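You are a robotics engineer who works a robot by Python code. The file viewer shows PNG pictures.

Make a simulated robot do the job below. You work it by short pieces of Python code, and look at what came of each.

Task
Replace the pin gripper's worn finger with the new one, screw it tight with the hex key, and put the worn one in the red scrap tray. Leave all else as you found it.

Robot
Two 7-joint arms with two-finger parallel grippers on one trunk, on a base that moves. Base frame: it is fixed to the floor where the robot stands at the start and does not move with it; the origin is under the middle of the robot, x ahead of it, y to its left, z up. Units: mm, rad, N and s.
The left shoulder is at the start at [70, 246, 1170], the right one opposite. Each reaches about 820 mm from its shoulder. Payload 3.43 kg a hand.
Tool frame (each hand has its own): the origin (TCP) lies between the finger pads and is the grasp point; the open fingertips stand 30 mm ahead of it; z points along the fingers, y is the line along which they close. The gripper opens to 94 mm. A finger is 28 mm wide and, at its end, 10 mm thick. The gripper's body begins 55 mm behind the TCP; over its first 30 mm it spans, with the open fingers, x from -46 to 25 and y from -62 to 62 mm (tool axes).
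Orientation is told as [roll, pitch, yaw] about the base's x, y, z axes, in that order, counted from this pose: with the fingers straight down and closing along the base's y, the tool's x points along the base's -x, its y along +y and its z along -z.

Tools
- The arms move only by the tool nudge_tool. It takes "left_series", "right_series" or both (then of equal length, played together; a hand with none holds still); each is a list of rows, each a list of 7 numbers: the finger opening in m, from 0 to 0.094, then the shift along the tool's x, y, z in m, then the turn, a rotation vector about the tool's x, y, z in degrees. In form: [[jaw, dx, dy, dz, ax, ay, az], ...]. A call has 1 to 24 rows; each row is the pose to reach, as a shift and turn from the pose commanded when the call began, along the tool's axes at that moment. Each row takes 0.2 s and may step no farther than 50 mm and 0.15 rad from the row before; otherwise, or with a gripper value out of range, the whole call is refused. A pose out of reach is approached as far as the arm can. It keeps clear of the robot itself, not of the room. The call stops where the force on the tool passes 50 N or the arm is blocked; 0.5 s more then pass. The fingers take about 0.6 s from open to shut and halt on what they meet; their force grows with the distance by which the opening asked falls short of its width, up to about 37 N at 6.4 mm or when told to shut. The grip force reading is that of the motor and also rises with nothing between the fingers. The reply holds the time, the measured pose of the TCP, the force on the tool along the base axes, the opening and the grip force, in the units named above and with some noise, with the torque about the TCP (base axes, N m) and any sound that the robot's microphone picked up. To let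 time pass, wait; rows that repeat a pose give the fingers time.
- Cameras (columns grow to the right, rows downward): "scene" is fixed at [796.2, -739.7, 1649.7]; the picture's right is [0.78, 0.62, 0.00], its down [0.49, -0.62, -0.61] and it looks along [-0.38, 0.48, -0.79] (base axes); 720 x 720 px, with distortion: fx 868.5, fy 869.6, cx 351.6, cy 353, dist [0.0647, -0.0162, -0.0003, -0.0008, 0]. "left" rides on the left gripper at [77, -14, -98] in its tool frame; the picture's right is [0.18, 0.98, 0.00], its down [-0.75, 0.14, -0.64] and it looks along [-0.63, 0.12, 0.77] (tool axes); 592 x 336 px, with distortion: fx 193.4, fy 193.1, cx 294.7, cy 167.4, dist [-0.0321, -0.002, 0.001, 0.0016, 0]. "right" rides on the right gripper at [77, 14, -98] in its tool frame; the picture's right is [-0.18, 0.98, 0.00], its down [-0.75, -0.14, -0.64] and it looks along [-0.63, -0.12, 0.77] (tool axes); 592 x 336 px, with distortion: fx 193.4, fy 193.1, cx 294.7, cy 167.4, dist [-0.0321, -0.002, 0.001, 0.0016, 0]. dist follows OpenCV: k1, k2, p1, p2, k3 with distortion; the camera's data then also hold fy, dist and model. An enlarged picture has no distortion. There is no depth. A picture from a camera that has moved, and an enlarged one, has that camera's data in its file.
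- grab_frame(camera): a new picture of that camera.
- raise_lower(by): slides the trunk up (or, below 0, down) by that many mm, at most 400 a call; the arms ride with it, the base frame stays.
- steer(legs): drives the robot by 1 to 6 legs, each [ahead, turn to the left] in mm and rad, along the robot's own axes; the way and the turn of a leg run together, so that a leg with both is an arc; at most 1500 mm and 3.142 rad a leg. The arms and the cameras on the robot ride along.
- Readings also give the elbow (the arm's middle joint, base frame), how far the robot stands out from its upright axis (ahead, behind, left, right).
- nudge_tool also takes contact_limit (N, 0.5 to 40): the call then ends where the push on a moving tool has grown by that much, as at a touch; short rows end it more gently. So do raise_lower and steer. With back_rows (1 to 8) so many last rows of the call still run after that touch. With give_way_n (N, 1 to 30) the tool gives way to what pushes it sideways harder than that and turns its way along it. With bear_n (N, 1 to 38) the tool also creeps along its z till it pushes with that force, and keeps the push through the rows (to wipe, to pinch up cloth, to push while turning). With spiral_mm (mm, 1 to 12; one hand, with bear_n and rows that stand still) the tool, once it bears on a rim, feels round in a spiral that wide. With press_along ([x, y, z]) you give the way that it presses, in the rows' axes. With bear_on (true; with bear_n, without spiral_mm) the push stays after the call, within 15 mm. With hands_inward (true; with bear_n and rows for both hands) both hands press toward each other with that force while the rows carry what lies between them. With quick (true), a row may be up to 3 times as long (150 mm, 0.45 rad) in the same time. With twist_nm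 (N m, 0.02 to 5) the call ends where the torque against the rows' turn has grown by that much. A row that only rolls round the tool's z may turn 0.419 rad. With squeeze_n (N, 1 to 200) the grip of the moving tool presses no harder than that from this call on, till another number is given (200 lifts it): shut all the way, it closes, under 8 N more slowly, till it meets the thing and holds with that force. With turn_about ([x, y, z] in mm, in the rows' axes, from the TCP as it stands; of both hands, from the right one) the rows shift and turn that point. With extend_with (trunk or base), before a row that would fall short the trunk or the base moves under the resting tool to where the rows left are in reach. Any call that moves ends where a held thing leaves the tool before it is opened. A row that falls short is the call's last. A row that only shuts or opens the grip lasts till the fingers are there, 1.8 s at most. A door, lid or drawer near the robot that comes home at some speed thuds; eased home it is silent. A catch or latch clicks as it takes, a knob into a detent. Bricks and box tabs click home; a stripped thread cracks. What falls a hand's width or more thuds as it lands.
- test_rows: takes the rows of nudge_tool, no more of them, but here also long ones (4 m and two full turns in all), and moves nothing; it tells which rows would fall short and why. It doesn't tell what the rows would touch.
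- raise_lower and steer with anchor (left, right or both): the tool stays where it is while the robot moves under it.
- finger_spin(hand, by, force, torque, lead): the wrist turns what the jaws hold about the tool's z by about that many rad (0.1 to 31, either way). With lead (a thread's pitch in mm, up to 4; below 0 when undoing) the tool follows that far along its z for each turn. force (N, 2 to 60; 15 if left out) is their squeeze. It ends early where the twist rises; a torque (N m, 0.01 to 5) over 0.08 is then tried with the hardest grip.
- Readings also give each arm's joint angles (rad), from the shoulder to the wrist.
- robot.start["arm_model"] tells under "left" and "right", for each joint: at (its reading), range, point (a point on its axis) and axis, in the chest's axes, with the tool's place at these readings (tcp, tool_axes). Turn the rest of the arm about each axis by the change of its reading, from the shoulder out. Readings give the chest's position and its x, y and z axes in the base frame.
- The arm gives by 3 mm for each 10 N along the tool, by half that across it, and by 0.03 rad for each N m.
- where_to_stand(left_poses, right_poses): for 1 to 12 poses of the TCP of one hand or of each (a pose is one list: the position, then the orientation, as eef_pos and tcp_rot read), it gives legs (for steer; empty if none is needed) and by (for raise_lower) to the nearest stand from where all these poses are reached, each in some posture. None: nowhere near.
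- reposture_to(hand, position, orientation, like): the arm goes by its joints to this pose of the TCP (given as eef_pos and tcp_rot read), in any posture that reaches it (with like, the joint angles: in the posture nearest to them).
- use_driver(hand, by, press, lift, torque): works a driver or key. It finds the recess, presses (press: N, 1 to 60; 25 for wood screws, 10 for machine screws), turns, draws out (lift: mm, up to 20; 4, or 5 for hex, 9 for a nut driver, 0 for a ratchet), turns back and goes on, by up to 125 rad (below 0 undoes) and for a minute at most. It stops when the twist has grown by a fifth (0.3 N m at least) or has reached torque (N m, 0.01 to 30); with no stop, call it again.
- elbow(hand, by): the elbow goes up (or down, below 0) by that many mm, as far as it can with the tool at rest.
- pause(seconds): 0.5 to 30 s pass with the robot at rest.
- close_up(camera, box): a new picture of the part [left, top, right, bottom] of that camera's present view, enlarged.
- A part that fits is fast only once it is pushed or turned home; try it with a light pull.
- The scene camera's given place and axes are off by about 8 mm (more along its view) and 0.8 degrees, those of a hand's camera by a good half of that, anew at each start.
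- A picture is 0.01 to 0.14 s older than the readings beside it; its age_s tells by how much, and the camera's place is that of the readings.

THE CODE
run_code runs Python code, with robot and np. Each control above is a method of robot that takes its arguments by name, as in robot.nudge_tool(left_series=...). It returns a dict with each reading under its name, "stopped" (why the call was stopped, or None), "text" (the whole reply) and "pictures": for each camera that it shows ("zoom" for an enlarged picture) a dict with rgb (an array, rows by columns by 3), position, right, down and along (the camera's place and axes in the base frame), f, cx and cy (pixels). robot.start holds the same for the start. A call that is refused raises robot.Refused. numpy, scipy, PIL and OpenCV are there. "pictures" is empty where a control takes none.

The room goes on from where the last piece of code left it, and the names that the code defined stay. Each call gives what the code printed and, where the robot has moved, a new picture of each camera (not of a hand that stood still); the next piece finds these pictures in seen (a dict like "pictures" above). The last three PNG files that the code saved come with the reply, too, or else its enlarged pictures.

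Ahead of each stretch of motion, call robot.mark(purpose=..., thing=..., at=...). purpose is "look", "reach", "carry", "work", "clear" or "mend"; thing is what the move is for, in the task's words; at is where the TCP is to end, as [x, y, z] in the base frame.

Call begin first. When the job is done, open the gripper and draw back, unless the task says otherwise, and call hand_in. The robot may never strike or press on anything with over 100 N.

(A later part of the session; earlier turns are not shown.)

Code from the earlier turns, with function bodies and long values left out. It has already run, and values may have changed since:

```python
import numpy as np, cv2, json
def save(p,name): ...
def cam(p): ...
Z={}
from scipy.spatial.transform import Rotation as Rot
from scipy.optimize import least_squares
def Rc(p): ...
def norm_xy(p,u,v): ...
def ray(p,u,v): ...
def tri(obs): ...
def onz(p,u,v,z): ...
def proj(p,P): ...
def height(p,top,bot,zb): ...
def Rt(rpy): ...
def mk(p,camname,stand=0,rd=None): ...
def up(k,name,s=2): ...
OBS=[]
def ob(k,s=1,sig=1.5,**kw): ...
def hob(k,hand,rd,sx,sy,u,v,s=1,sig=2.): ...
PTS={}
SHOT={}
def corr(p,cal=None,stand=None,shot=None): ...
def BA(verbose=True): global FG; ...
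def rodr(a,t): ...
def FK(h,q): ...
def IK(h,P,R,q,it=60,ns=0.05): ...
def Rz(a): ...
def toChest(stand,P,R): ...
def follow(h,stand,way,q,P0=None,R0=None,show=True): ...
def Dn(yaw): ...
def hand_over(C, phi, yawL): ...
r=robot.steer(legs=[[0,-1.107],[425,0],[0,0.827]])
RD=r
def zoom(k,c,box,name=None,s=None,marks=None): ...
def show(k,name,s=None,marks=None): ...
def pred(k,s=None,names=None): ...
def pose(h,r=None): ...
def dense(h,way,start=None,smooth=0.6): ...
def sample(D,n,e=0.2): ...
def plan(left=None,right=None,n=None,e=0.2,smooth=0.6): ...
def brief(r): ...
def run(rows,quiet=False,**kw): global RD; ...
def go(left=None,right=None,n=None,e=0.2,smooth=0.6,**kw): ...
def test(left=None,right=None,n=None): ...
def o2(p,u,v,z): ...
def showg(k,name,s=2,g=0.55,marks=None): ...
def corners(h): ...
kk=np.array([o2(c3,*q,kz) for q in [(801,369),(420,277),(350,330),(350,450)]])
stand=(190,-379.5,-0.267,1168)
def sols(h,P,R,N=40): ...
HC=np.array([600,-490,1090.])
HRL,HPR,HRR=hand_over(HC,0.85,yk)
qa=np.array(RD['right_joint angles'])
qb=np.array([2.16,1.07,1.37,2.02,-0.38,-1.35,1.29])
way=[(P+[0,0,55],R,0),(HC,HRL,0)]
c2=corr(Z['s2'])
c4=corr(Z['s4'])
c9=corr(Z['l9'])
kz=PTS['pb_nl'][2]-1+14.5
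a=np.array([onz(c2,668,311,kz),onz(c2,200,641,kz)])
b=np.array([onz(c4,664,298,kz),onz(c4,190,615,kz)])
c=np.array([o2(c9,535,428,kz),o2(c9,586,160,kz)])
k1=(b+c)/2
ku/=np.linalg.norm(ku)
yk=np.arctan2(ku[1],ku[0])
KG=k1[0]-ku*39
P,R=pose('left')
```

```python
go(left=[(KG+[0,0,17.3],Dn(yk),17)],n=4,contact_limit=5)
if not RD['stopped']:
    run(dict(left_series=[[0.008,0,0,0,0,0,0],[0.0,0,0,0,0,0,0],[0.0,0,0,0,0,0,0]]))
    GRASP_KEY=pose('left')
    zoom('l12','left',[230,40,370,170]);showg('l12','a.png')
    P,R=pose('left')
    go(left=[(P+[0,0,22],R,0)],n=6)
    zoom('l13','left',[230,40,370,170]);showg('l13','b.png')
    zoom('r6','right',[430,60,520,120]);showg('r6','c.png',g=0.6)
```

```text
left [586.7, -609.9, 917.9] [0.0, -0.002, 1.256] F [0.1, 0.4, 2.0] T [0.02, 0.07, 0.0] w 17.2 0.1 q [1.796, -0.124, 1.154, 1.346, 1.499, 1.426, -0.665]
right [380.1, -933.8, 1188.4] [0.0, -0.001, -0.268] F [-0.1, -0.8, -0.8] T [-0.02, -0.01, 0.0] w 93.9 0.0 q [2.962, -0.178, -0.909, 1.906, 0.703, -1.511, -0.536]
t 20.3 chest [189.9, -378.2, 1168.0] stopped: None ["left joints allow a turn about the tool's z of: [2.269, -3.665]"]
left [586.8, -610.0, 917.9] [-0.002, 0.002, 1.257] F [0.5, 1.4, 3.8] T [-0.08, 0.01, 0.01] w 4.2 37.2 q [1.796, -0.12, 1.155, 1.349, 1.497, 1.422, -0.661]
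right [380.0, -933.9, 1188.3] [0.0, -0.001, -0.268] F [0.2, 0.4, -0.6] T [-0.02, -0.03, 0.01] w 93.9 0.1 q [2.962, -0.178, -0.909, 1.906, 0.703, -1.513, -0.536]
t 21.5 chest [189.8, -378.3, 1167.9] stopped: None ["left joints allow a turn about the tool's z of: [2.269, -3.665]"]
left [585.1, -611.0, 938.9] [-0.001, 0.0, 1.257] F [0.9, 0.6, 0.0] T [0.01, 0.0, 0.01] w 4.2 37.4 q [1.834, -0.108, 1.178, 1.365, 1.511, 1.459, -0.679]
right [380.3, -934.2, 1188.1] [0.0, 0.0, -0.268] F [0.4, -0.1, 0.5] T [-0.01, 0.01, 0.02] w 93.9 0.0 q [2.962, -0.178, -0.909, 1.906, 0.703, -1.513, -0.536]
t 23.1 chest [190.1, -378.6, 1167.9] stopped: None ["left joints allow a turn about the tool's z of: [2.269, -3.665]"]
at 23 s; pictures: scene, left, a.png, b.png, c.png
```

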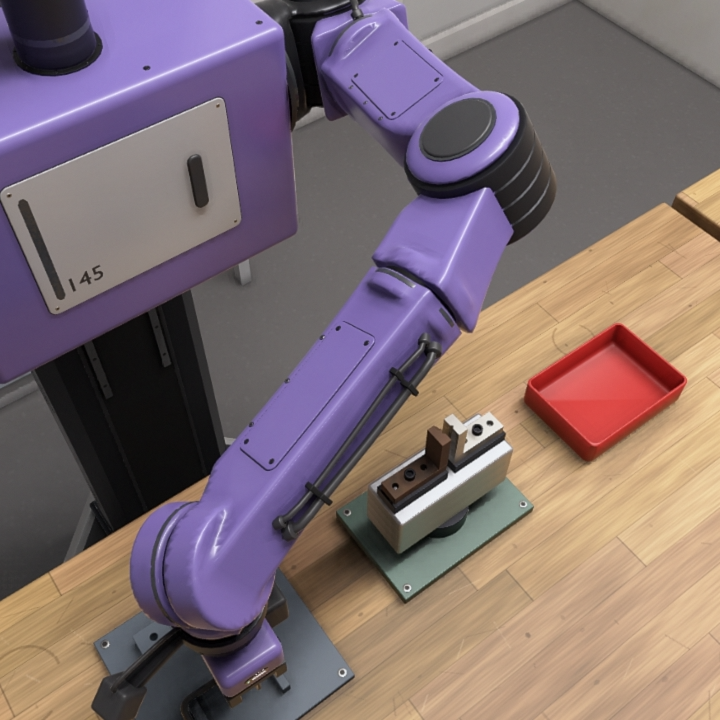

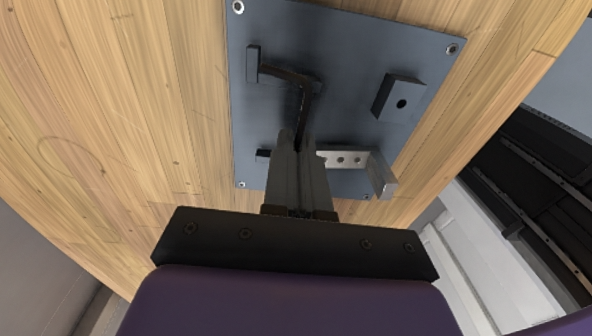

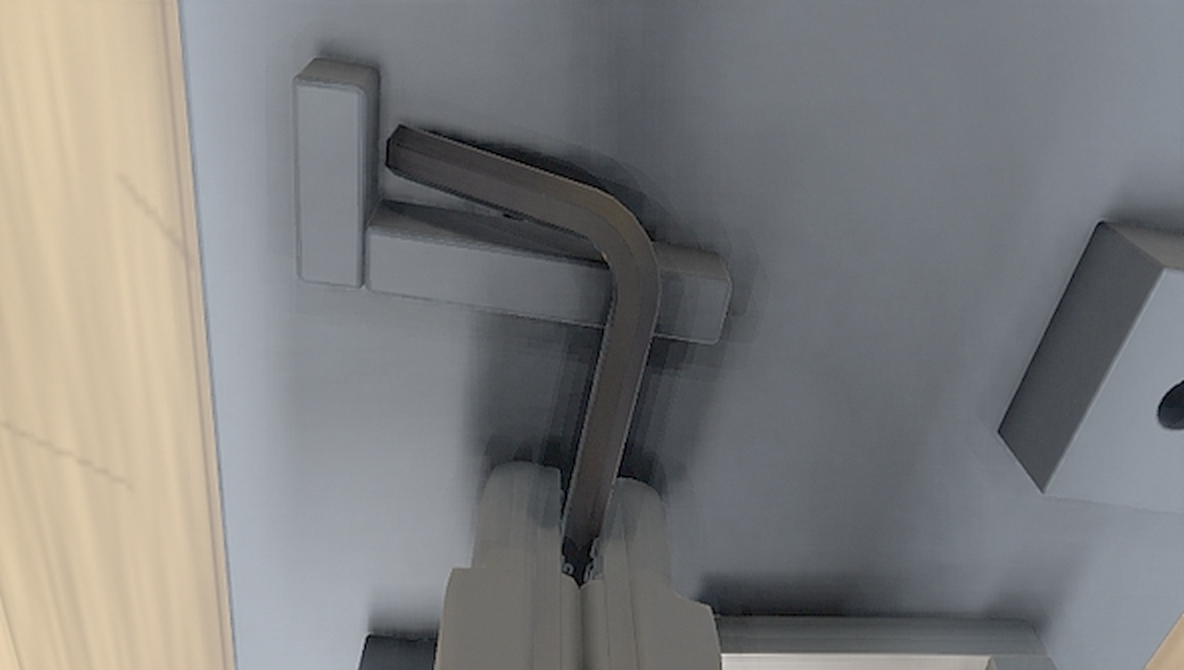

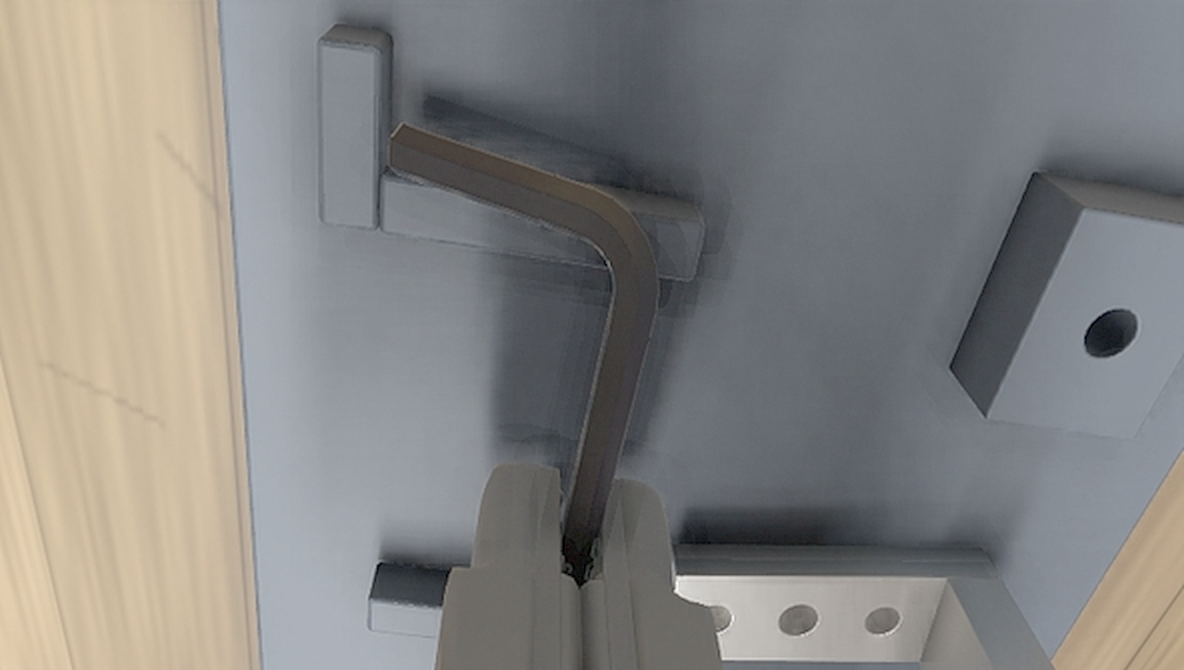

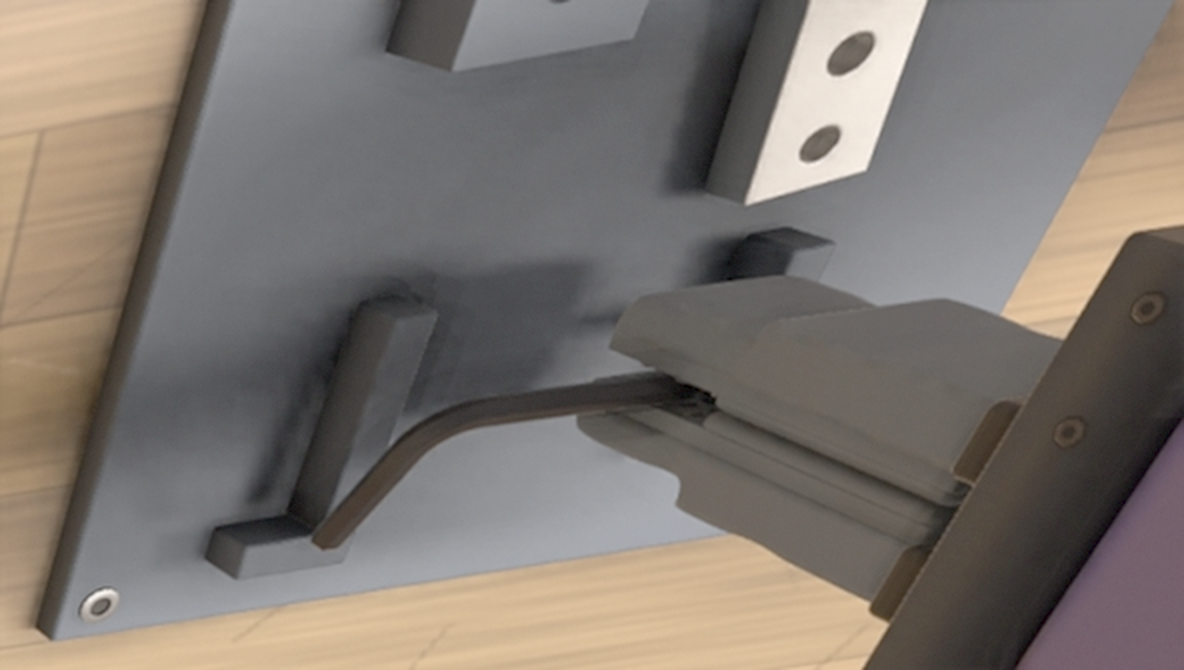

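```python
KL,KS,KR=91.7,33.8,9.0
th=np.linspace(0,np.pi/2,8)
KM=np.r_[[[0,0,0]],np.c_[KL-KR+KR*np.sin(th),KR-KR*np.cos(th),0*th],[[KL,KS,0]]]
def segd(q,pl):
    a=pl[:-1];d=pl[1:]-a;t=np.clip(((q-a)*d).sum(1)/(d*d).sum(1),0,1);e=q-a-d*t[:,None];n=np.linalg.norm(e,axis=1);i=n.argmin()
    return n[i]*np.sign(d[i,0]*e[i,1]-d[i,1]*e[i,0])
def fitkey(h,obs,T0,R0,prior):
    # obs: (pic, hand pose, s, u, v, kind); result in tool frame of h
    def res(x):
        T=T0+x[:3];R=R0@Rot.from_rotvec(x[3:]).as_matrix();r=[]
        for k,(P,Rh),s,u_,v_,kind in obs:
            pl=proj(corr(Z[k]),(KM@R.T+T)@Rh.T+P);q=np.array([(u_+.5)/s-.5,(v_+.5)/s-.5])
            r+=[segd(q,pl)] if kind=='l' else list(pl[0 if kind=='t' else -1]-q)
        return np.r_[np.array(r)/1.5,prior(T,R)]
    o=least_squares(res,np.zeros(6));print('res',o.fun.round(1))
    return T0+o.x[:3],R0@Rot.from_rotvec(o.x[3:]).as_matrix()
pl_=pose('left')
R0k=np.c_[[1,0,0],[0,-np.cos(.4),np.sin(.4)],np.cross([1,0,0],[0,-np.cos(.4),np.sin(.4)])]
obs=[('l13',pl_,2,*o) for o in [(398,148,'e'),(500,184,'l'),(560,203,'l'),(620,228,'l'),(633,300,'l'),(610,400,'l'),(590,500,'l')]]+[('r6',pl_,2,*o) for o in [(324,541,'e'),(370,490,'l'),(440,424,'l'),(520,403,'l'),(640,390,'l')]]
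KT_L,KR_L=fitkey('left',obs,np.array([-39,0,16.5]),R0k,lambda T,R:[T[1]/.3,R[1,0]/.01,(T[2]+39*R[2,0]-16.5)/1.])
print(KT_L,KR_L,'roll',np.degrees(np.arctan2(KR_L[2,1],-KR_L[1,1])))
```

```text
res [-0.3  0.1 -0.   0.5  2.5 -1.7 -1.5  0.1 -2.8  1.7 -1.5 -0.4  0.9  0.2  0.6  1.  -0.6]
[-41.86   0.17  15.93] [[ 1.    0.01  0.  ]
 [ 0.01 -0.91 -0.41]
 [ 0.    0.41 -0.91]] roll 24.064243629092275
at 23 s; pictures: none, as the robot has not moved
```

```python
u=ku.copy();nrm=np.array([u[1],-u[0],0])
HC=np.array([600,-490,1090.]);HRL=rodr(nrm,-0.85)@Dn(yk)
def right_on_key(PL,RL,zt):
    T=PL+RL@KT_L;K=RL@KR_L
    zR=-K[:,0];xR=-K[:,1];RR=np.c_[xR,np.cross(zR,xR),zR]
    return T-zR*zt,RR
HPR,HRR=right_on_key(HC,HRL,89);print(HPR,HRR)
P,R=pose('left')
robot.mark(purpose='carry',thing='hex key',at=list(map(float,HC)))
go(left=[(P+[0,0,45],R,0),(HC,HRL,0)],n=14)
zoom('l14','left',[230,40,370,170]);showg('l14','a.png')
def rpy(R): return list(map(float,Rot.from_matrix(R@np.diag([-1.,1,-1])).as_euler('xyz')))
print(sols('right',HPR-HRR[:,2]*90,HRR))
```

```text
[ 585.85 -530.74 1114.87] [[-0.77  0.6   0.21]
 [ 0.58  0.53  0.63]
 [ 0.26  0.61 -0.75]]
left [602.0, -488.8, 1090.0] [0.003, 0.851, 1.268] F [0.1, -1.2, 0.0] T [0.01, 0.02, -0.01] w 4.2 36.7 q [1.672, 0.853, 1.604, 2.046, 1.812, 1.019, -0.819]
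right [380.3, -934.2, 1188.1] [0.0, 0.0, -0.27] F [-0.1, 0.2, -0.5] T [-0.01, 0.0, -0.01] w 93.9 0.0 q [2.962, -0.176, -0.909, 1.906, 0.703, -1.513, -0.536]
t 26.4 chest [190.1, -378.5, 1167.9] stopped: None ["left joints allow a turn about the tool's z of: [2.094, -4.363]"]
[array([ 2.27,  1.05,  1.27,  2.05, -0.38, -1.28,  1.72]), array([ 1.97,  1.07,  1.61,  2.05,  1.87,  1.4 , -2.07])]
at 26 s; pictures: scene, left, a.png
```

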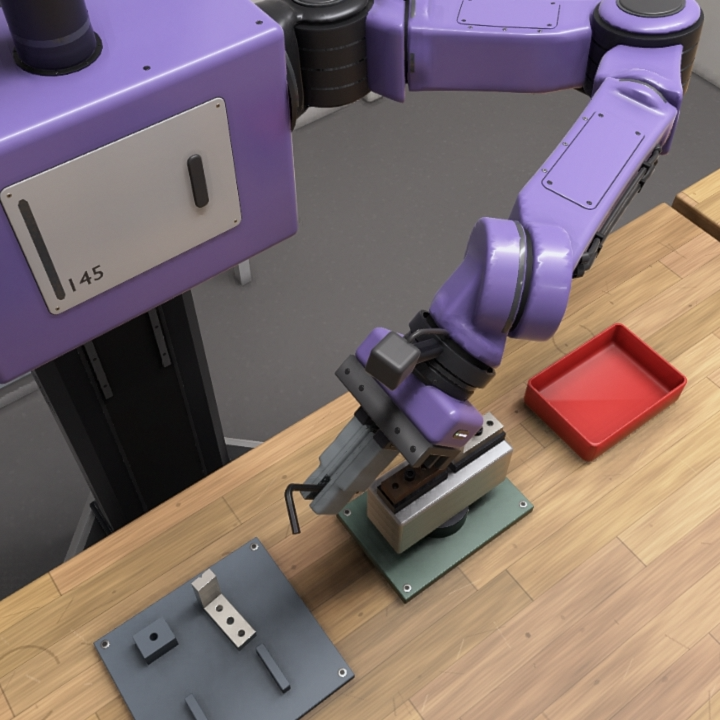

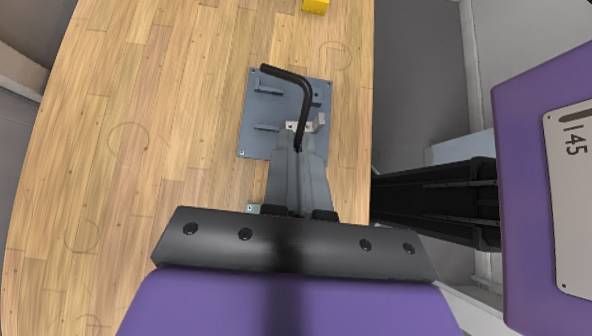

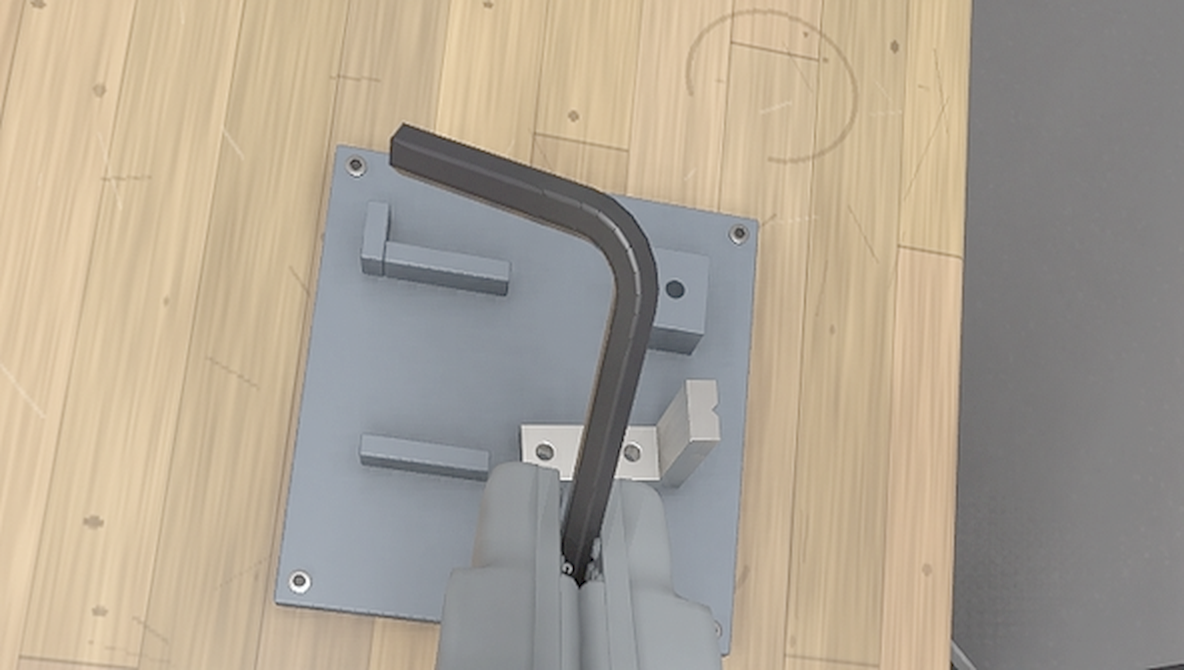

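```python
ob('l14',2,bh=(675,289),pb_nr=(739,233),pb_fl=(299,581),pb_fr=(355,165),nh1=(632,452),nh3=(545,451),nc1=(521,425),nt1=(687,381),nt2=(691,441))
PL,RL=pose('left');HPR,HRR=right_on_key(PL,RL,89)
pre=HPR-HRR[:,2]*100
robot.mark(purpose='reach',thing='hex key',at=list(map(float,HPR)))
r=robot.reposture_to(hand='right',position=list(map(float,pre)),orientation=rpy(HRR),like=[2.2,1.05,1.33,2.05,-0.38,-1.28,1.72]);RD=r;brief(r)
zoom('r7','right',[220,50,380,170]);showg('r7','a.png',g=0.7)
zoom('s5','scene',[250,440,370,560],'b.png')
```

```text
left [602.1, -488.8, 1090.3] [0.005, 0.851, 1.268] F [0.2, -0.2, -1.3] T [-0.02, 0.02, 0.0] w 4.2 37.5 q [1.674, 0.853, 1.604, 2.046, 1.812, 1.021, -0.819]
right [566.2, -592.2, 1189.2] [0.675, 0.269, -0.637] F [0.8, 0.0, 0.0] T [0.03, 0.01, 0.0] w 93.9 0.0 q [2.311, 1.049, 1.244, 2.025, -0.33, -1.309, 1.709]
t 30.8 chest [190.2, -378.3, 1167.6] stopped: None []
at 31 s; pictures: scene, right, a.png, b.png
```

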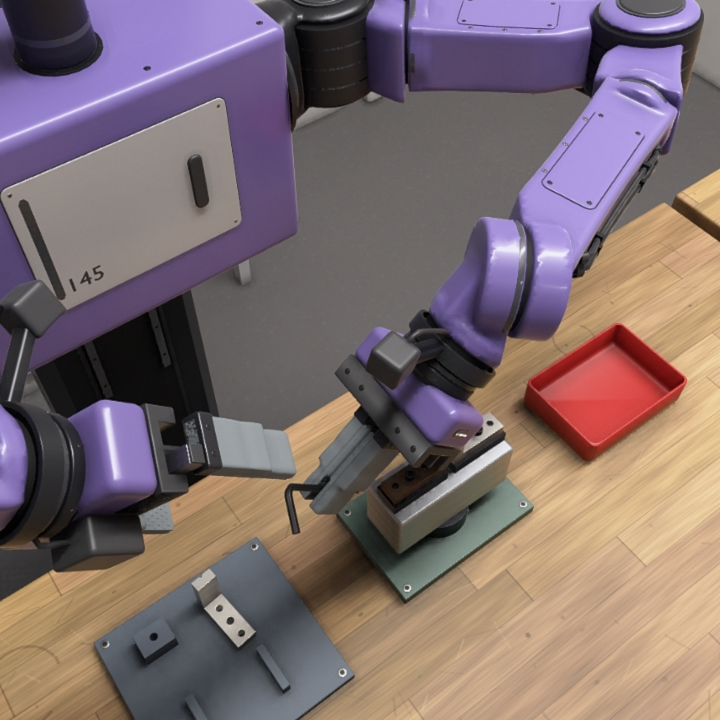

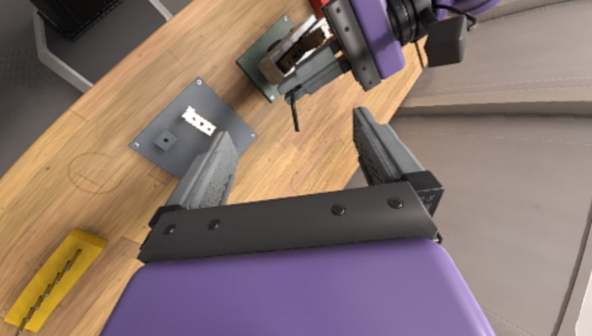

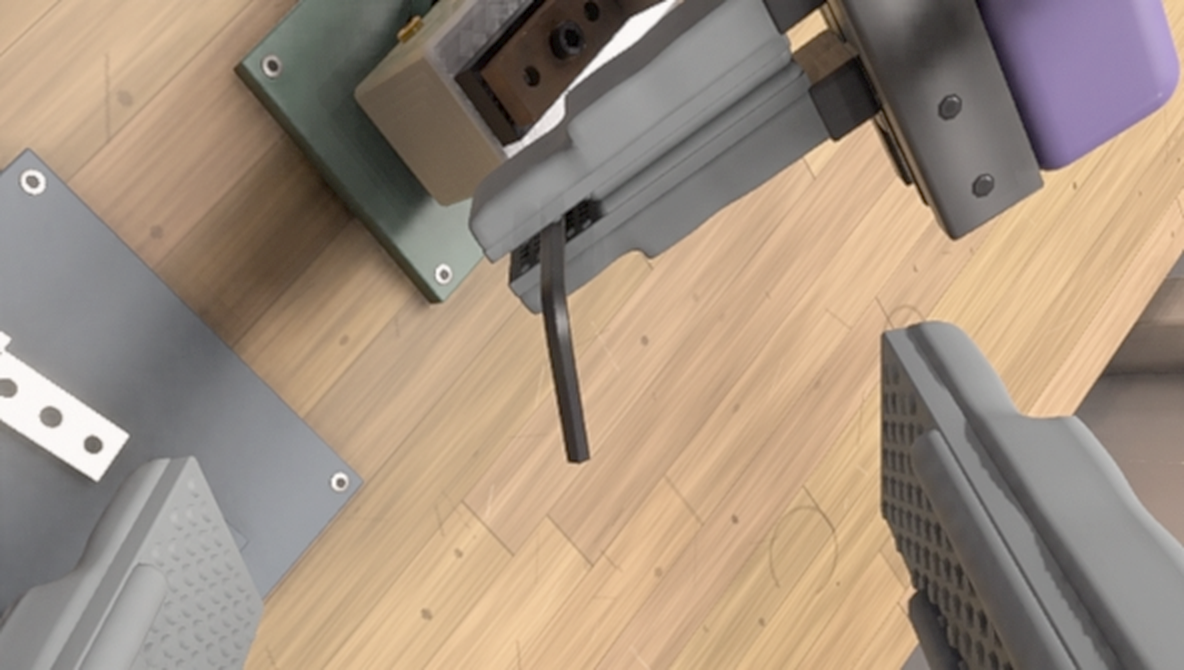

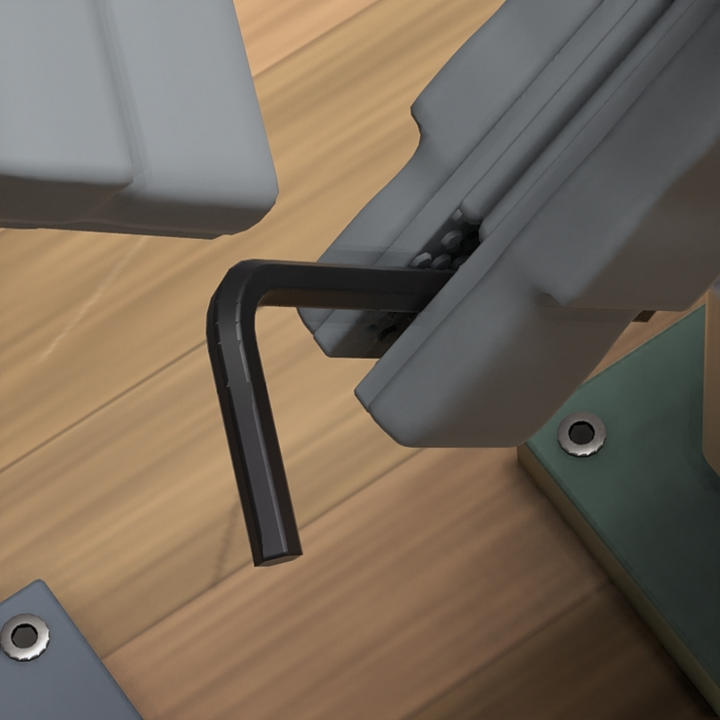

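```python
ob('r7',2,gb_nr=(271,66),gb_fr=(444,274),pb_nl=(33,181),pb_fl=(339,482),sw=(569,40),nh2=(51,416),nh3=(93,444),nc1=(98,482),nc2=(129,436),wh1=(532,76))
ob('s5',gb_fr=(582,433),pb_fl=(24,636))
hob('r7','right',RD,1,-1,193,457,2,sig=1.5);hob('r7','right',RD,1,1,882,333,2,sig=1.5);hob('r7','right',RD,-1,-1,264,603,2,sig=1.5);hob('r7','right',RD,-1,1,882,518,2,sig=1.5)
hob('s5','left',RD,1,-1,355,392,1,sig=5);hob('s5','left',RD,1,1,327,357,1,sig=5)
hob('r7','left',RD,1,1,494,262,2,sig=2);hob('r7','left',RD,1,-1,509,287,2,sig=2)
BA()
pl_=pose('left')
obs=[('l14',pose('left',dict(left_eef_pos=Z['l14']['P'],left_tcp_rot=rpy(Z['l14']['R']))),2,*o) for o in [(398,147,'e'),(500,181,'l'),(560,200,'l'),(633,300,'l'),(612,400,'l'),(590,500,'l')]]+[('r7',pl_,2,*o) for o in [(578,461,'e'),(567,390,'l'),(552,260,'l'),(552,235,'l')]]+[('s5',pl_,1,*o) for o in [(277,560,'e'),(255,450,'l'),(237,360,'l'),(330,285,'l'),(400,289,'l'),(654,300,'t')]]
KT_L,KR_L=fitkey('left',obs,KT_L,KR_L,lambda T,R:[T[1]/.3,R[1,0]/.01])
print(KT_L,KR_L,'roll',np.degrees(np.arctan2(KR_L[2,1],-KR_L[1,1])))
```

```text
cost 2892.928366041718 big [('S0', 'pb_fl', array([-3.1, -3.6])), ('S0', 'gb_nr', array([-2.1, -0.6])), ('S0', 'gb_fr', array([-14.4,  -8. ])), ('l4', 'gb_fr', array([ -0.7, -12.2])), ('r4', 'gb_fr', array([ 1.5, -6.2])), ('r4', 'ktip', array([-2.2, -0.1])), ('r7', 'gb_fr', array([-6.8, -2.5])), ('rfb', 'gb_fr', array([-2.5, -4.7])), ('s5', 'gb_fr', array([199.3, 278.9])), ('s5', 'pb_fl', array([347.6, 489.8])), ('rfa', ('right', 1, -1), array([4.4, 4.5])), ('rfa', ('right', -1, -1), array([3.1, 3.8])), ('rfb', ('right', 1, 1), array([3.3, 5.3])), ('rfb', ('right', -1, 1), array([2.5, 1.6])), ('lfa', ('left', 1, -1), array([1.3, 2.7])), ('lf', ('left', 1, 1), array([2.5, 0.6])), ('lf', ('left',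 -1, 1), array([0.6, 3. ])), ('l6', ('left', 1, -1), array([-3.4, -0.9])), ('l6', ('left', 1, 1), array([-1.1, -2.1])), ('l6', ('left', -1, 1), array([ 0.1, -2.7])), ('r7', ('right', 1, -1), array([-6., -7.])), ('r7', ('right', 1, 1), array([-4. , -7.2])), ('r7', ('right', -1, -1), array([-5.7, -4.7])), ('r7', ('right', -1, 1), array([-3.8, -9.6]))]
scene [ 10.28  -5.94  -9.22 -10.64   1.55   8.12] [2.05 1.66 0.91 2.11 2.68 1.22]
left [-1.2  -5.98 -4.36 -5.33  9.64  3.13] [0.35 0.46 0.63 2.25 1.76 1.69]
right [ 3.13  2.95 -4.02  5.44 -0.15  2.6 ] [0.57 0.67 0.87 2.34 1.88 1.97]
fg [13.49  1.06 29.92]
bh [ 505.05 -633.19  905.43] [0.45 0.44 0.83]
gb_fl [ 690.93 -320.33  892.71] [0.61 0.64 0.77]
gb_fr [ 641.11 -460.42  892.75] [2.87 0.96 0.77]
gb_nl [ 599.91 -294.49  892.71] [0.76 0.83 0.77]
gb_nr [ 560.3  -432.67  892.71] [0.5  0.52 0.77]
gh2 [ 640.77 -324.07  994.99] [0.46 0.61 0.77]
k5 [ 586.84 -620.23  904.91] [0.38 0.43 0.81]
kend [ 606.18 -671.73  902.17] [0.44 0.46 0.94]
ktip [ 599.94 -574.37  900.95] [0.41 0.45 0.92]
nc1 [ 567.1  -593.84  897.17] [0.39 0.42 0.72]
nc2 [ 569.93 -574.79  897.17] [0.41 0.44 0.72]
nh1 [ 529.76 -578.76  897.18] [0.43 0.45 0.72]
nh2 [ 545.23 -581.11  897.19] [0.39 0.43 0.72]
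nh3 [ 560.61 -583.23  897.18] [0.39 0.42 0.71]
nt1 [ 519.43 -587.01  937.17] [0.41 0.42 0.72]
nt2 [ 522.3  -567.89  937.16] [0.43 0.43 0.72]
pb_fl [ 648.22 -552.74  888.3 ] [0.54 0.49 0.74]
pb_fr [ 607.07 -700.73  888.3 ] [0.49 0.54 0.74]
pb_nl [ 511.32 -513.31  888.28] [0.47 0.48 0.74]
pb_nr [ 469.16 -661.34  888.27] [0.55 0.5  0.74]
sg [ 636.25 -338.84 1000.4 ] [0.42 0.54 0.72]
sw [ 614.92 -413.01 1000.41] [0.35 0.45 0.72]
wc1 [ 618.37 -438.66  994.98] [0.39 0.48 0.77]
wc2 [ 599.38 -432.83  994.98] [0.39 0.49 0.77]
wh1 [ 611.04 -428.06  994.98] [0.38 0.48 0.77]
wh2 [ 619.57 -398.25  994.98] [0.4  0.52 0.77]
wt1 [ 631.83 -391.93 1035.07] [0.4  0.65 1.02]
wt2 [ 612.79 -386.76 1035.07] [0.41 0.66 1.02]
res [-0.9 -0.2  1.   1.8 -0.3  0.6  1.7  0.1 -1.8  0.   0.7  1.2  0.7  1.1 -0.7 -1.7 -1.3 -1.5 -1.3  0.2 -0.9  1.8]
[-39.31  -0.28  14.25] [[ 1.    0.01  0.02]
 [ 0.02 -0.9  -0.44]
 [ 0.01  0.44 -0.9 ]] roll 25.81707599435925
at 31 s; pictures: none, as the robot has not moved
```

```python
OBS[:]=[o for o in OBS if o[0]!='s5']
ob('s5',gb_nr=(582,433),pb_nl=(24,636))
BA()
KT_L,KR_L=fitkey('left',obs,KT_L,KR_L,lambda T,R:[T[1]/.3,R[1,0]/.01])
print(KT_L,KR_L,'roll',np.degrees(np.arctan2(KR_L[2,1],-KR_L[1,1])))
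print(cam(Z['r7']));print(cam(Z['rfa']))
showg('r7','a.png',marks=corners('right')+corners('left'))
```

```text
cost 166.46767182234726 big [('l2', 'ktip', array([-2.1,  0.7])), ('rfa', ('right', 1, -1), array([5.3, 5.5])), ('rfa', ('right', -1, -1), array([3.9, 4.3])), ('rfb', ('right', 1, 1), array([2.8, 5.9])), ('rfb', ('right', -1, 1), array([2. , 1.8])), ('lfa', ('left', 1, -1), array([1.5, 2.8])), ('lf', ('left', 1, 1), array([2.2, 0.5])), ('lf', ('left', -1, 1), array([0.4, 2.8])), ('l6', ('left', 1, -1), array([-3.7, -0.9])), ('l6', ('left', 1, 1), array([-1., -2.])), ('l6', ('left', -1, 1), array([ 0.2, -2.8])), ('r7', ('right', 1, -1), array([-5.2, -6.2])), ('r7', ('right', 1, 1), array([-4.6, -6.5])), ('r7', ('right', -1, -1), array([-5.1, -4.2])), ('r7', ('right', -1, 1), array([-4.2, -9.3]))]
scene [11.47 -4.41 -8.43 -8.67 -0.33  8.28] [1.95 1.58 0.88 2.01 2.54 1.2 ]
left [-1.12 -6.08 -4.99 -6.62  9.19  3.47] [0.35 0.46 0.61 2.19 1.71 1.63]
right [ 3.07  2.66 -5.16  3.81 -0.32  4.39] [0.56 0.68 0.85 2.29 1.78 1.92]
fg [13.51  1.16 29.93]
bh [ 504.96 -633.13  905.77] [0.45 0.43 0.82]
gb_fl [ 690.31 -320.28  892.36] [0.59 0.63 0.73]
gb_fr [ 650.83 -458.56  892.35] [0.56 0.56 0.73]
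gb_nl [ 600.06 -294.47  892.36] [0.75 0.83 0.73]
gb_nr [ 560.35 -432.61  892.35] [0.43 0.43 0.73]
gh2 [ 640.53 -324.53  995.54] [0.45 0.57 0.73]
k5 [ 586.81 -620.18  905.37] [0.38 0.41 0.78]
kend [ 606.26 -671.84  902.4 ] [0.45 0.45 0.93]
ktip [ 599.88 -574.37  901.69] [0.41 0.45 0.91]
nc1 [ 567.08 -593.82  897.71] [0.39 0.42 0.69]
nc2 [ 569.88 -574.81  897.71] [0.4  0.42 0.69]
nh1 [ 529.73 -578.71  897.71] [0.43 0.44 0.69]
nh2 [ 545.22 -581.1   897.72] [0.39 0.42 0.69]
nh3 [ 560.6  -583.2   897.71] [0.39 0.41 0.69]
nt1 [ 519.42 -586.99  937.6 ] [0.41 0.41 0.7 ]
nt2 [ 522.27 -567.89  937.6 ] [0.43 0.42 0.7 ]
pb_fl [ 649.96 -553.07  888.2 ] [0.45 0.45 0.71]
pb_fr [ 607.21 -700.96  888.23] [0.49 0.53 0.71]
pb_nl [ 511.02 -513.26  888.21] [0.43 0.42 0.7 ]
pb_nr [ 468.95 -661.27  888.21] [0.54 0.49 0.71]
sg [ 635.94 -339.2  1000.74] [0.41 0.55 0.71]
sw [ 614.76 -413.25 1000.76] [0.35 0.44 0.71]
wc1 [ 618.24 -438.94  995.54] [0.38 0.47 0.73]
wc2 [ 599.26 -433.13  995.54] [0.39 0.48 0.73]
wh1 [ 610.94 -428.36  995.54] [0.37 0.47 0.73]
wh2 [ 619.39 -398.61  995.54] [0.4  0.51 0.73]
wt1 [ 631.67 -392.24 1035.42] [0.4  0.65 1.  ]
wt2 [ 612.63 -387.06 1035.42] [0.4  0.64 1.  ]
res [-1.4  0.2  1.4  2.1  0.3  1.   2.   0.4 -1.6  0.2  0.7  1.1  0.6  0.7 -1.  -2.2 -1.7 -1.7 -1.4  0.3 -1.1  1.6]
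[-38.99  -0.34  14.24] [[ 1.    0.01  0.01]
 [ 0.02 -0.9  -0.43]
 [ 0.01  0.43 -0.9 ]] roll 25.60891353012843
{'position': array([ 498.6, -604.2, 1292.4]), 'right': array([0.73, 0.41, 0.54]), 'down': array([ 0.37, -0.91,  0.2 ]), 'along': array([ 0.58,  0.06, -0.82]), 'f': 527.1, 'cx': 281.7, 'cy': 327.6, 'age_s': 0.021, 'cam': 'right', 'stand': 0, 'P': array([ 566.2, -592.2, 1189.2]), 'R': array([[-0.77,  0.6 ,  0.2 ],
       [ 0.57,  0.53,  0.63],
       [ 0.27,  0.6 , -0.75]])}
{'position': array([ 252.3, -471.9, 1286.4]), 'right': array([0.18, 0.98, 0.  ]), 'down': array([ 0.75, -0.14,  0.64]), 'along': array([ 0.63, -0.12, -0.77]), 'f': 912.3, 'cx': 604.4, 'cy': 251.0, 'age_s': 0.045, 'cam': 'right', 'stand': 0, 'P': array([ 330.4, -484.9, 1188.6]), 'R': array([[-1.,  0.,  0.],
       [ 0.,  1.,  0.],
       [-0.,  0., -1.]])}
at 31 s; pictures: a.png
```

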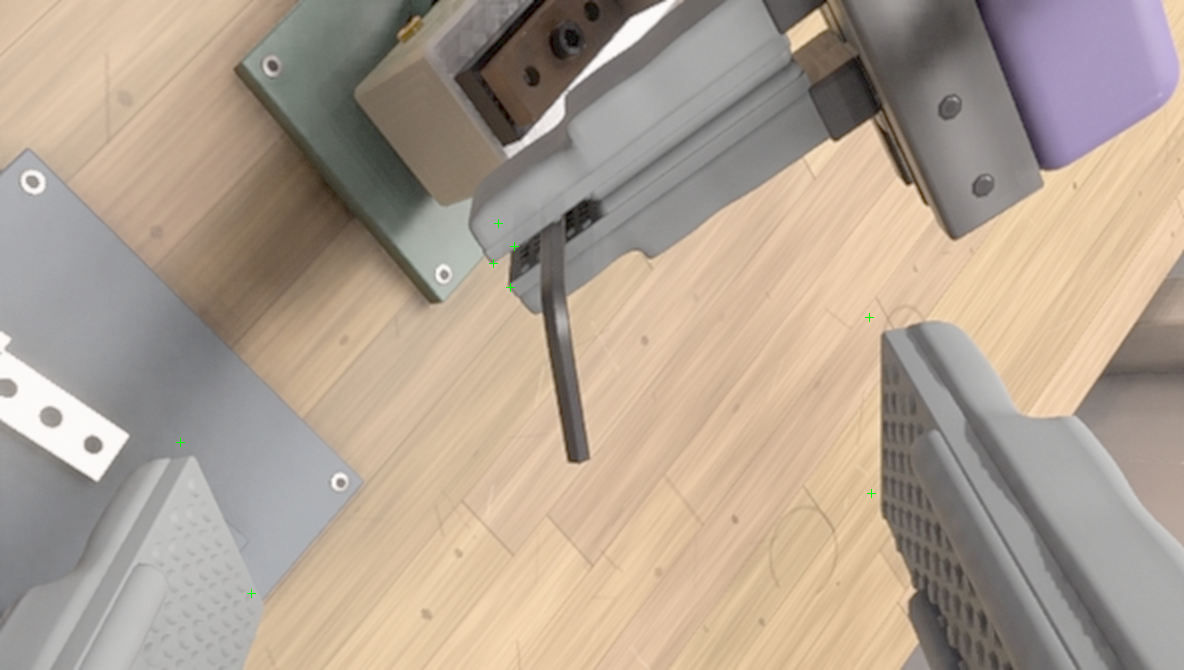

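```python
np.set_printoptions(precision=2)
for k in ['rfa','r4','r5','r6','r7','lfa','l3','l5','l7','l8','l9','l11','l12','l13','l14']:
    p=Z[k];print(k,p['R'].T@(p['position']-p['P']),np.round(p['R'].T@p['along'],4).tolist(),np.round(p['R'].T@p['right'],4).tolist())
print(RD['text'])
```

```text
rfa [ 78.11  13.02 -97.79] [-0.6321, -0.1174, 0.766] [-0.1823, 0.9833, 0.0003]
r4 [ 75.64  13.76 -99.1 ] [-0.6324, -0.1194, 0.7653] [-0.1839, 0.983, 0.0014]
r5 [ 75.14  11.88 -98.58] [-0.6318, -0.1169, 0.7663] [-0.1821, 0.9833, -0.0002]
r6 [ 76.44  15.51 -97.7 ] [-0.631, -0.1171, 0.7669] [-0.1836, 0.983, -0.0009]
r7 [ 72.93  15.41 -99.03] [-0.6301, -0.1175, 0.7675] [-0.1833, 0.983, -0.0]
lfa [ 77.95 -14.67 -99.19] [-0.6309, 0.1166, 0.767] [0.1828, 0.9832, 0.0008]
l3 [  77.57  -15.83 -100.  ] [-0.6314, 0.1188, 0.7663] [0.1846, 0.9828, -0.0002]
l5 [ 76.52 -13.53 -98.7 ] [-0.6296, 0.1188, 0.7678] [0.1843, 0.9829, -0.0011]
l7 [ 77.03 -12.41 -99.29] [-0.6314, 0.1196, 0.7663] [0.183, 0.9831, -0.0025]
l8 [ 76.96 -13.32 -97.58] [-0.6299, 0.1179, 0.7678] [0.1832, 0.9831, -0.0006]
l9 [ 77.66 -13.41 -98.83] [-0.6294, 0.1186, 0.7681] [0.1837, 0.983, -0.0012]
l11 [ 77.77 -13.9  -98.59] [-0.6301, 0.1198, 0.7672] [0.1853, 0.9826, -0.0012]
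l12 [ 77.38 -14.1  -99.22] [-0.6309, 0.1176, 0.7668] [0.183, 0.9831, -0.0002]
l13 [ 75.15 -14.08 -99.09] [-0.6325, 0.1199, 0.7652] [0.1852, 0.9827, -0.001]
l14 [ 77.8  -13.24 -98.95] [-0.6308, 0.1194, 0.7667] [0.1842, 0.9829, -0.0016]
time_s: 30.8
left_eef_pos: [602.1, -488.8, 1090.3]
left_tcp_rot: [0.005, 0.851, 1.268]
left_force: [0.2, -0.2, -1.3]
left_torque: [-0.02, 0.02, 0.0]
left_grip_width: 4.2
left_grip_force: 37.5
left_joint angles: [1.674, 0.853, 1.604, 2.046, 1.812, 1.021, -0.819]
left_elbow: [578.7, -22.7, 1189.0]
right_eef_pos: [566.2, -592.2, 1189.2]
right_tcp_rot: [0.675, 0.269, -0.637]
right_force: [0.8, 0.0, 0.0]
right_torque: [0.03, 0.01, 0.0]
right_grip_width: 93.9
right_grip_force: 0.0
right_joint angles: [2.311, 1.049, 1.244, 2.025, -0.33, -1.309, 1.709]
right_elbow: [253.5, -900.2, 1276.6]
trunk travel left (down, up): [-747.0, 93.0]
robot x, y, heading: [191.7, -380.8, -0.268]
stands out: [490.0, 272.0, 509.0, 556.0]
chest position: [190.2, -378.3, 1167.6]
chest axes: [[0.9642, -0.2652, -0.0002], [0.2652, 0.9642, -0.0001], [0.0002, 0.0001, 1.0]]
at 31 s; pictures: none, as the robot has not moved
```

```python
def mount(h):
    s=1 if h=='left' else -1
    a=np.array([-0.6309,s*0.1185,0.7668]);r=np.array([s*0.1837,0.983,0.]);a/=np.linalg.norm(a);r-=a*(a@r);r/=np.linalg.norm(r)
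    return np.array([77,-s*14,-98.5]),np.c_[r,np.cross(a,r),a]
def fixcam(d):
    if d['cam']!='scene':
        t,M=mount(d['cam']);d['position']=d['P']+d['R']@t;d['right'],d['down'],d['along']=(d['R']@M).T
    return d
_mk=mk
def mk(p,camname,stand=0,rd=None): return fixcam(_mk(p,camname,stand,rd))
for k in Z: fixcam(Z[k])
for k in SHOT: SHOT[k]=np.zeros(6)
BA()
KT_L,KR_L=fitkey('left',obs,KT_L,KR_L,lambda T,R:[T[1]/.3,R[1,0]/.01])
print(KT_L,KR_L,'roll',np.degrees(np.arctan2(KR_L[2,1],-KR_L[1,1])))
print({k:v.round(1).tolist() for k,v in enumerate(SHOT.values())})
```

```text
cost 49.377150074707714 big [('l2', 'ktip', array([-2.2,  0.7])), ('lf', ('left', -1, 1), array([-1.2,  2. ])), ('r7', ('right', -1, 1), array([-0.3, -2.9]))]
scene [  9.39  -5.93  -8.34 -11.02   2.8    5.96] [1.93 1.55 0.87 1.97 2.5  1.16]
left [-1.02 -6.21 -5.56 -7.62  7.65  3.31] [0.31 0.42 0.57 2.14 1.67 1.58]
right [ 3.1   2.67 -3.11  1.43  1.02  4.76] [0.33 0.43 0.59 2.02 1.68 1.67]
fg [13.67  0.82 29.87]
bh [ 505.78 -632.97  904.9 ] [0.44 0.41 0.8 ]
gb_fl [ 691.21 -319.59  891.72] [0.58 0.64 0.72]
gb_fr [ 651.69 -458.24  891.72] [0.55 0.55 0.72]
gb_nl [ 600.9  -294.21  891.72] [0.74 0.82 0.72]
gb_nr [ 561.26 -432.28  891.72] [0.42 0.42 0.71]
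gh2 [ 641.05 -324.14  995.22] [0.44 0.56 0.71]
k5 [ 587.69 -619.94  904.57] [0.36 0.4  0.77]
kend [ 607.35 -671.88  901.42] [0.42 0.42 0.89]
ktip [ 600.73 -574.07  901.03] [0.39 0.43 0.9 ]
nc1 [ 567.92 -593.51  896.92] [0.37 0.4  0.68]
nc2 [ 570.7  -574.49  896.92] [0.39 0.41 0.68]
nh1 [ 530.58 -578.44  896.92] [0.42 0.43 0.68]
nh2 [ 546.03 -580.77  896.93] [0.38 0.41 0.68]
nh3 [ 561.43 -582.89  896.92] [0.37 0.4  0.67]
nt1 [ 520.2  -586.8   937.01] [0.39 0.4  0.68]
nt2 [ 523.08 -567.7   937.01] [0.41 0.41 0.68]
pb_fl [ 650.91 -552.73  887.48] [0.44 0.44 0.69]
pb_fr [ 608.13 -700.9   887.5 ] [0.48 0.5  0.69]
pb_nl [ 511.96 -512.99  887.49] [0.42 0.41 0.69]
pb_nr [ 469.84 -661.07  887.48] [0.52 0.47 0.69]
sg [ 636.35 -338.66 1000.29] [0.41 0.54 0.7 ]
sw [ 615.2  -412.86 1000.3 ] [0.35 0.44 0.7 ]
wc1 [ 618.72 -438.62  995.22] [0.38 0.47 0.71]
wc2 [ 599.77 -432.85  995.22] [0.38 0.47 0.72]
wh1 [ 611.4  -428.07  995.22] [0.37 0.46 0.71]
wh2 [ 619.88 -398.29  995.22] [0.39 0.5  0.72]
wt1 [ 632.03 -392.06 1035.42] [0.39 0.65 0.99]
wt2 [ 613.03 -386.95 1035.42] [0.4  0.64 0.99]
res [ 0.5  0.4  0.9  1.7 -1.4 -0.5  0.6  1.1  0.2  0.7  1.6  1.9  1.   1.8 -0.6 -1.6 -1.  -1.3 -1.5  0.2 -1.5  1.6]
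[-39.44  -0.44  14.24] [[ 1.    0.01  0.02]
 [ 0.02 -0.9  -0.44]
 [ 0.01  0.44 -0.9 ]] roll 25.817791271820383
{0: [-0.1, -0.2, -0.1, -0.1, 0.7, -1.6], 1: [-0.2, -0.6, -0.1, -0.8, 1.1, -1.0], 2: [0.0, -0.2, -0.2, -0.0, -0.6, 0.5], 3: [0.0, -0.0, 0.0, 0.3, -0.2, -0.7], 4: [0.4, -0.4, -0.1, -0.4, -0.6, 0.3], 5: [-0.1, 0.2, 0.1, 0.0, 0.1, -0.1], 6: [-0.0, 0.2, 0.1, 0.3, 0.2, -0.3], 7: [-0.3, 0.3, -0.1, 1.5, 0.8, -0.7], 8: [0.9, -0.1, 0.4, 0.9, -1.7, -1.1]}
at 31 s; pictures: none, as the robot has not moved
```

```python
PL,RL=pose('left');HPR,HRR=right_on_key(PL,RL,86.5)
test(right=[(HPR-HRR[:,2]*45,HRR,30),(HPR,HRR,18)])
go(right=[(HPR-HRR[:,2]*45,HRR,30),(HPR-HRR[:,2]*8,HRR,18)],n=8)
PR,RR=pose('right');PL,RL=pose('left')
print('tip in right',RR.T@(PL+RL@KT_L-PR),RR.T@RL@KR_L)
def keypts(): 
    PL,RL=pose('left');return (KM@KR_L.T+KT_L)@RL.T+PL
zoom('r8','right',[220,70,380,200]);showg('r8','a.png',g=0.7,marks=keypts())
zoom('s6','scene',[240,430,360,550],'b.png')
zoom('l15','left',[220,30,380,170]);showg('l15','c.png',g=0.7,marks=corners('right'))
```

```text
every row is in reach
left [602.0, -488.9, 1090.3] [0.005, 0.851, 1.268] F [-0.8, -0.4, -0.6] T [0.03, 0.01, -0.01] w 4.0 37.0 q [1.67, 0.853, 1.602, 2.046, 1.812, 1.018, -0.819]
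right [588.0, -534.0, 1123.6] [0.684, 0.283, -0.66] F [0.7, -0.2, -0.4] T [0.03, 0.02, -0.01] w 17.6 0.0 q [2.189, 0.902, 1.197, 2.087, -0.562, -0.99, 1.707]
t 33.1 chest [191.0, -378.1, 1168.3] stopped: None ["right joints allow a turn about the tool's z of: [2.443, -5.411]"]
tip in right [ 0.53 -2.24 95.58] [[-0. -1. -0.]
 [ 0. -0.  1.]
 [-1.  0.  0.]]
at 33 s; pictures: scene, right, a.png, b.png, c.png
```

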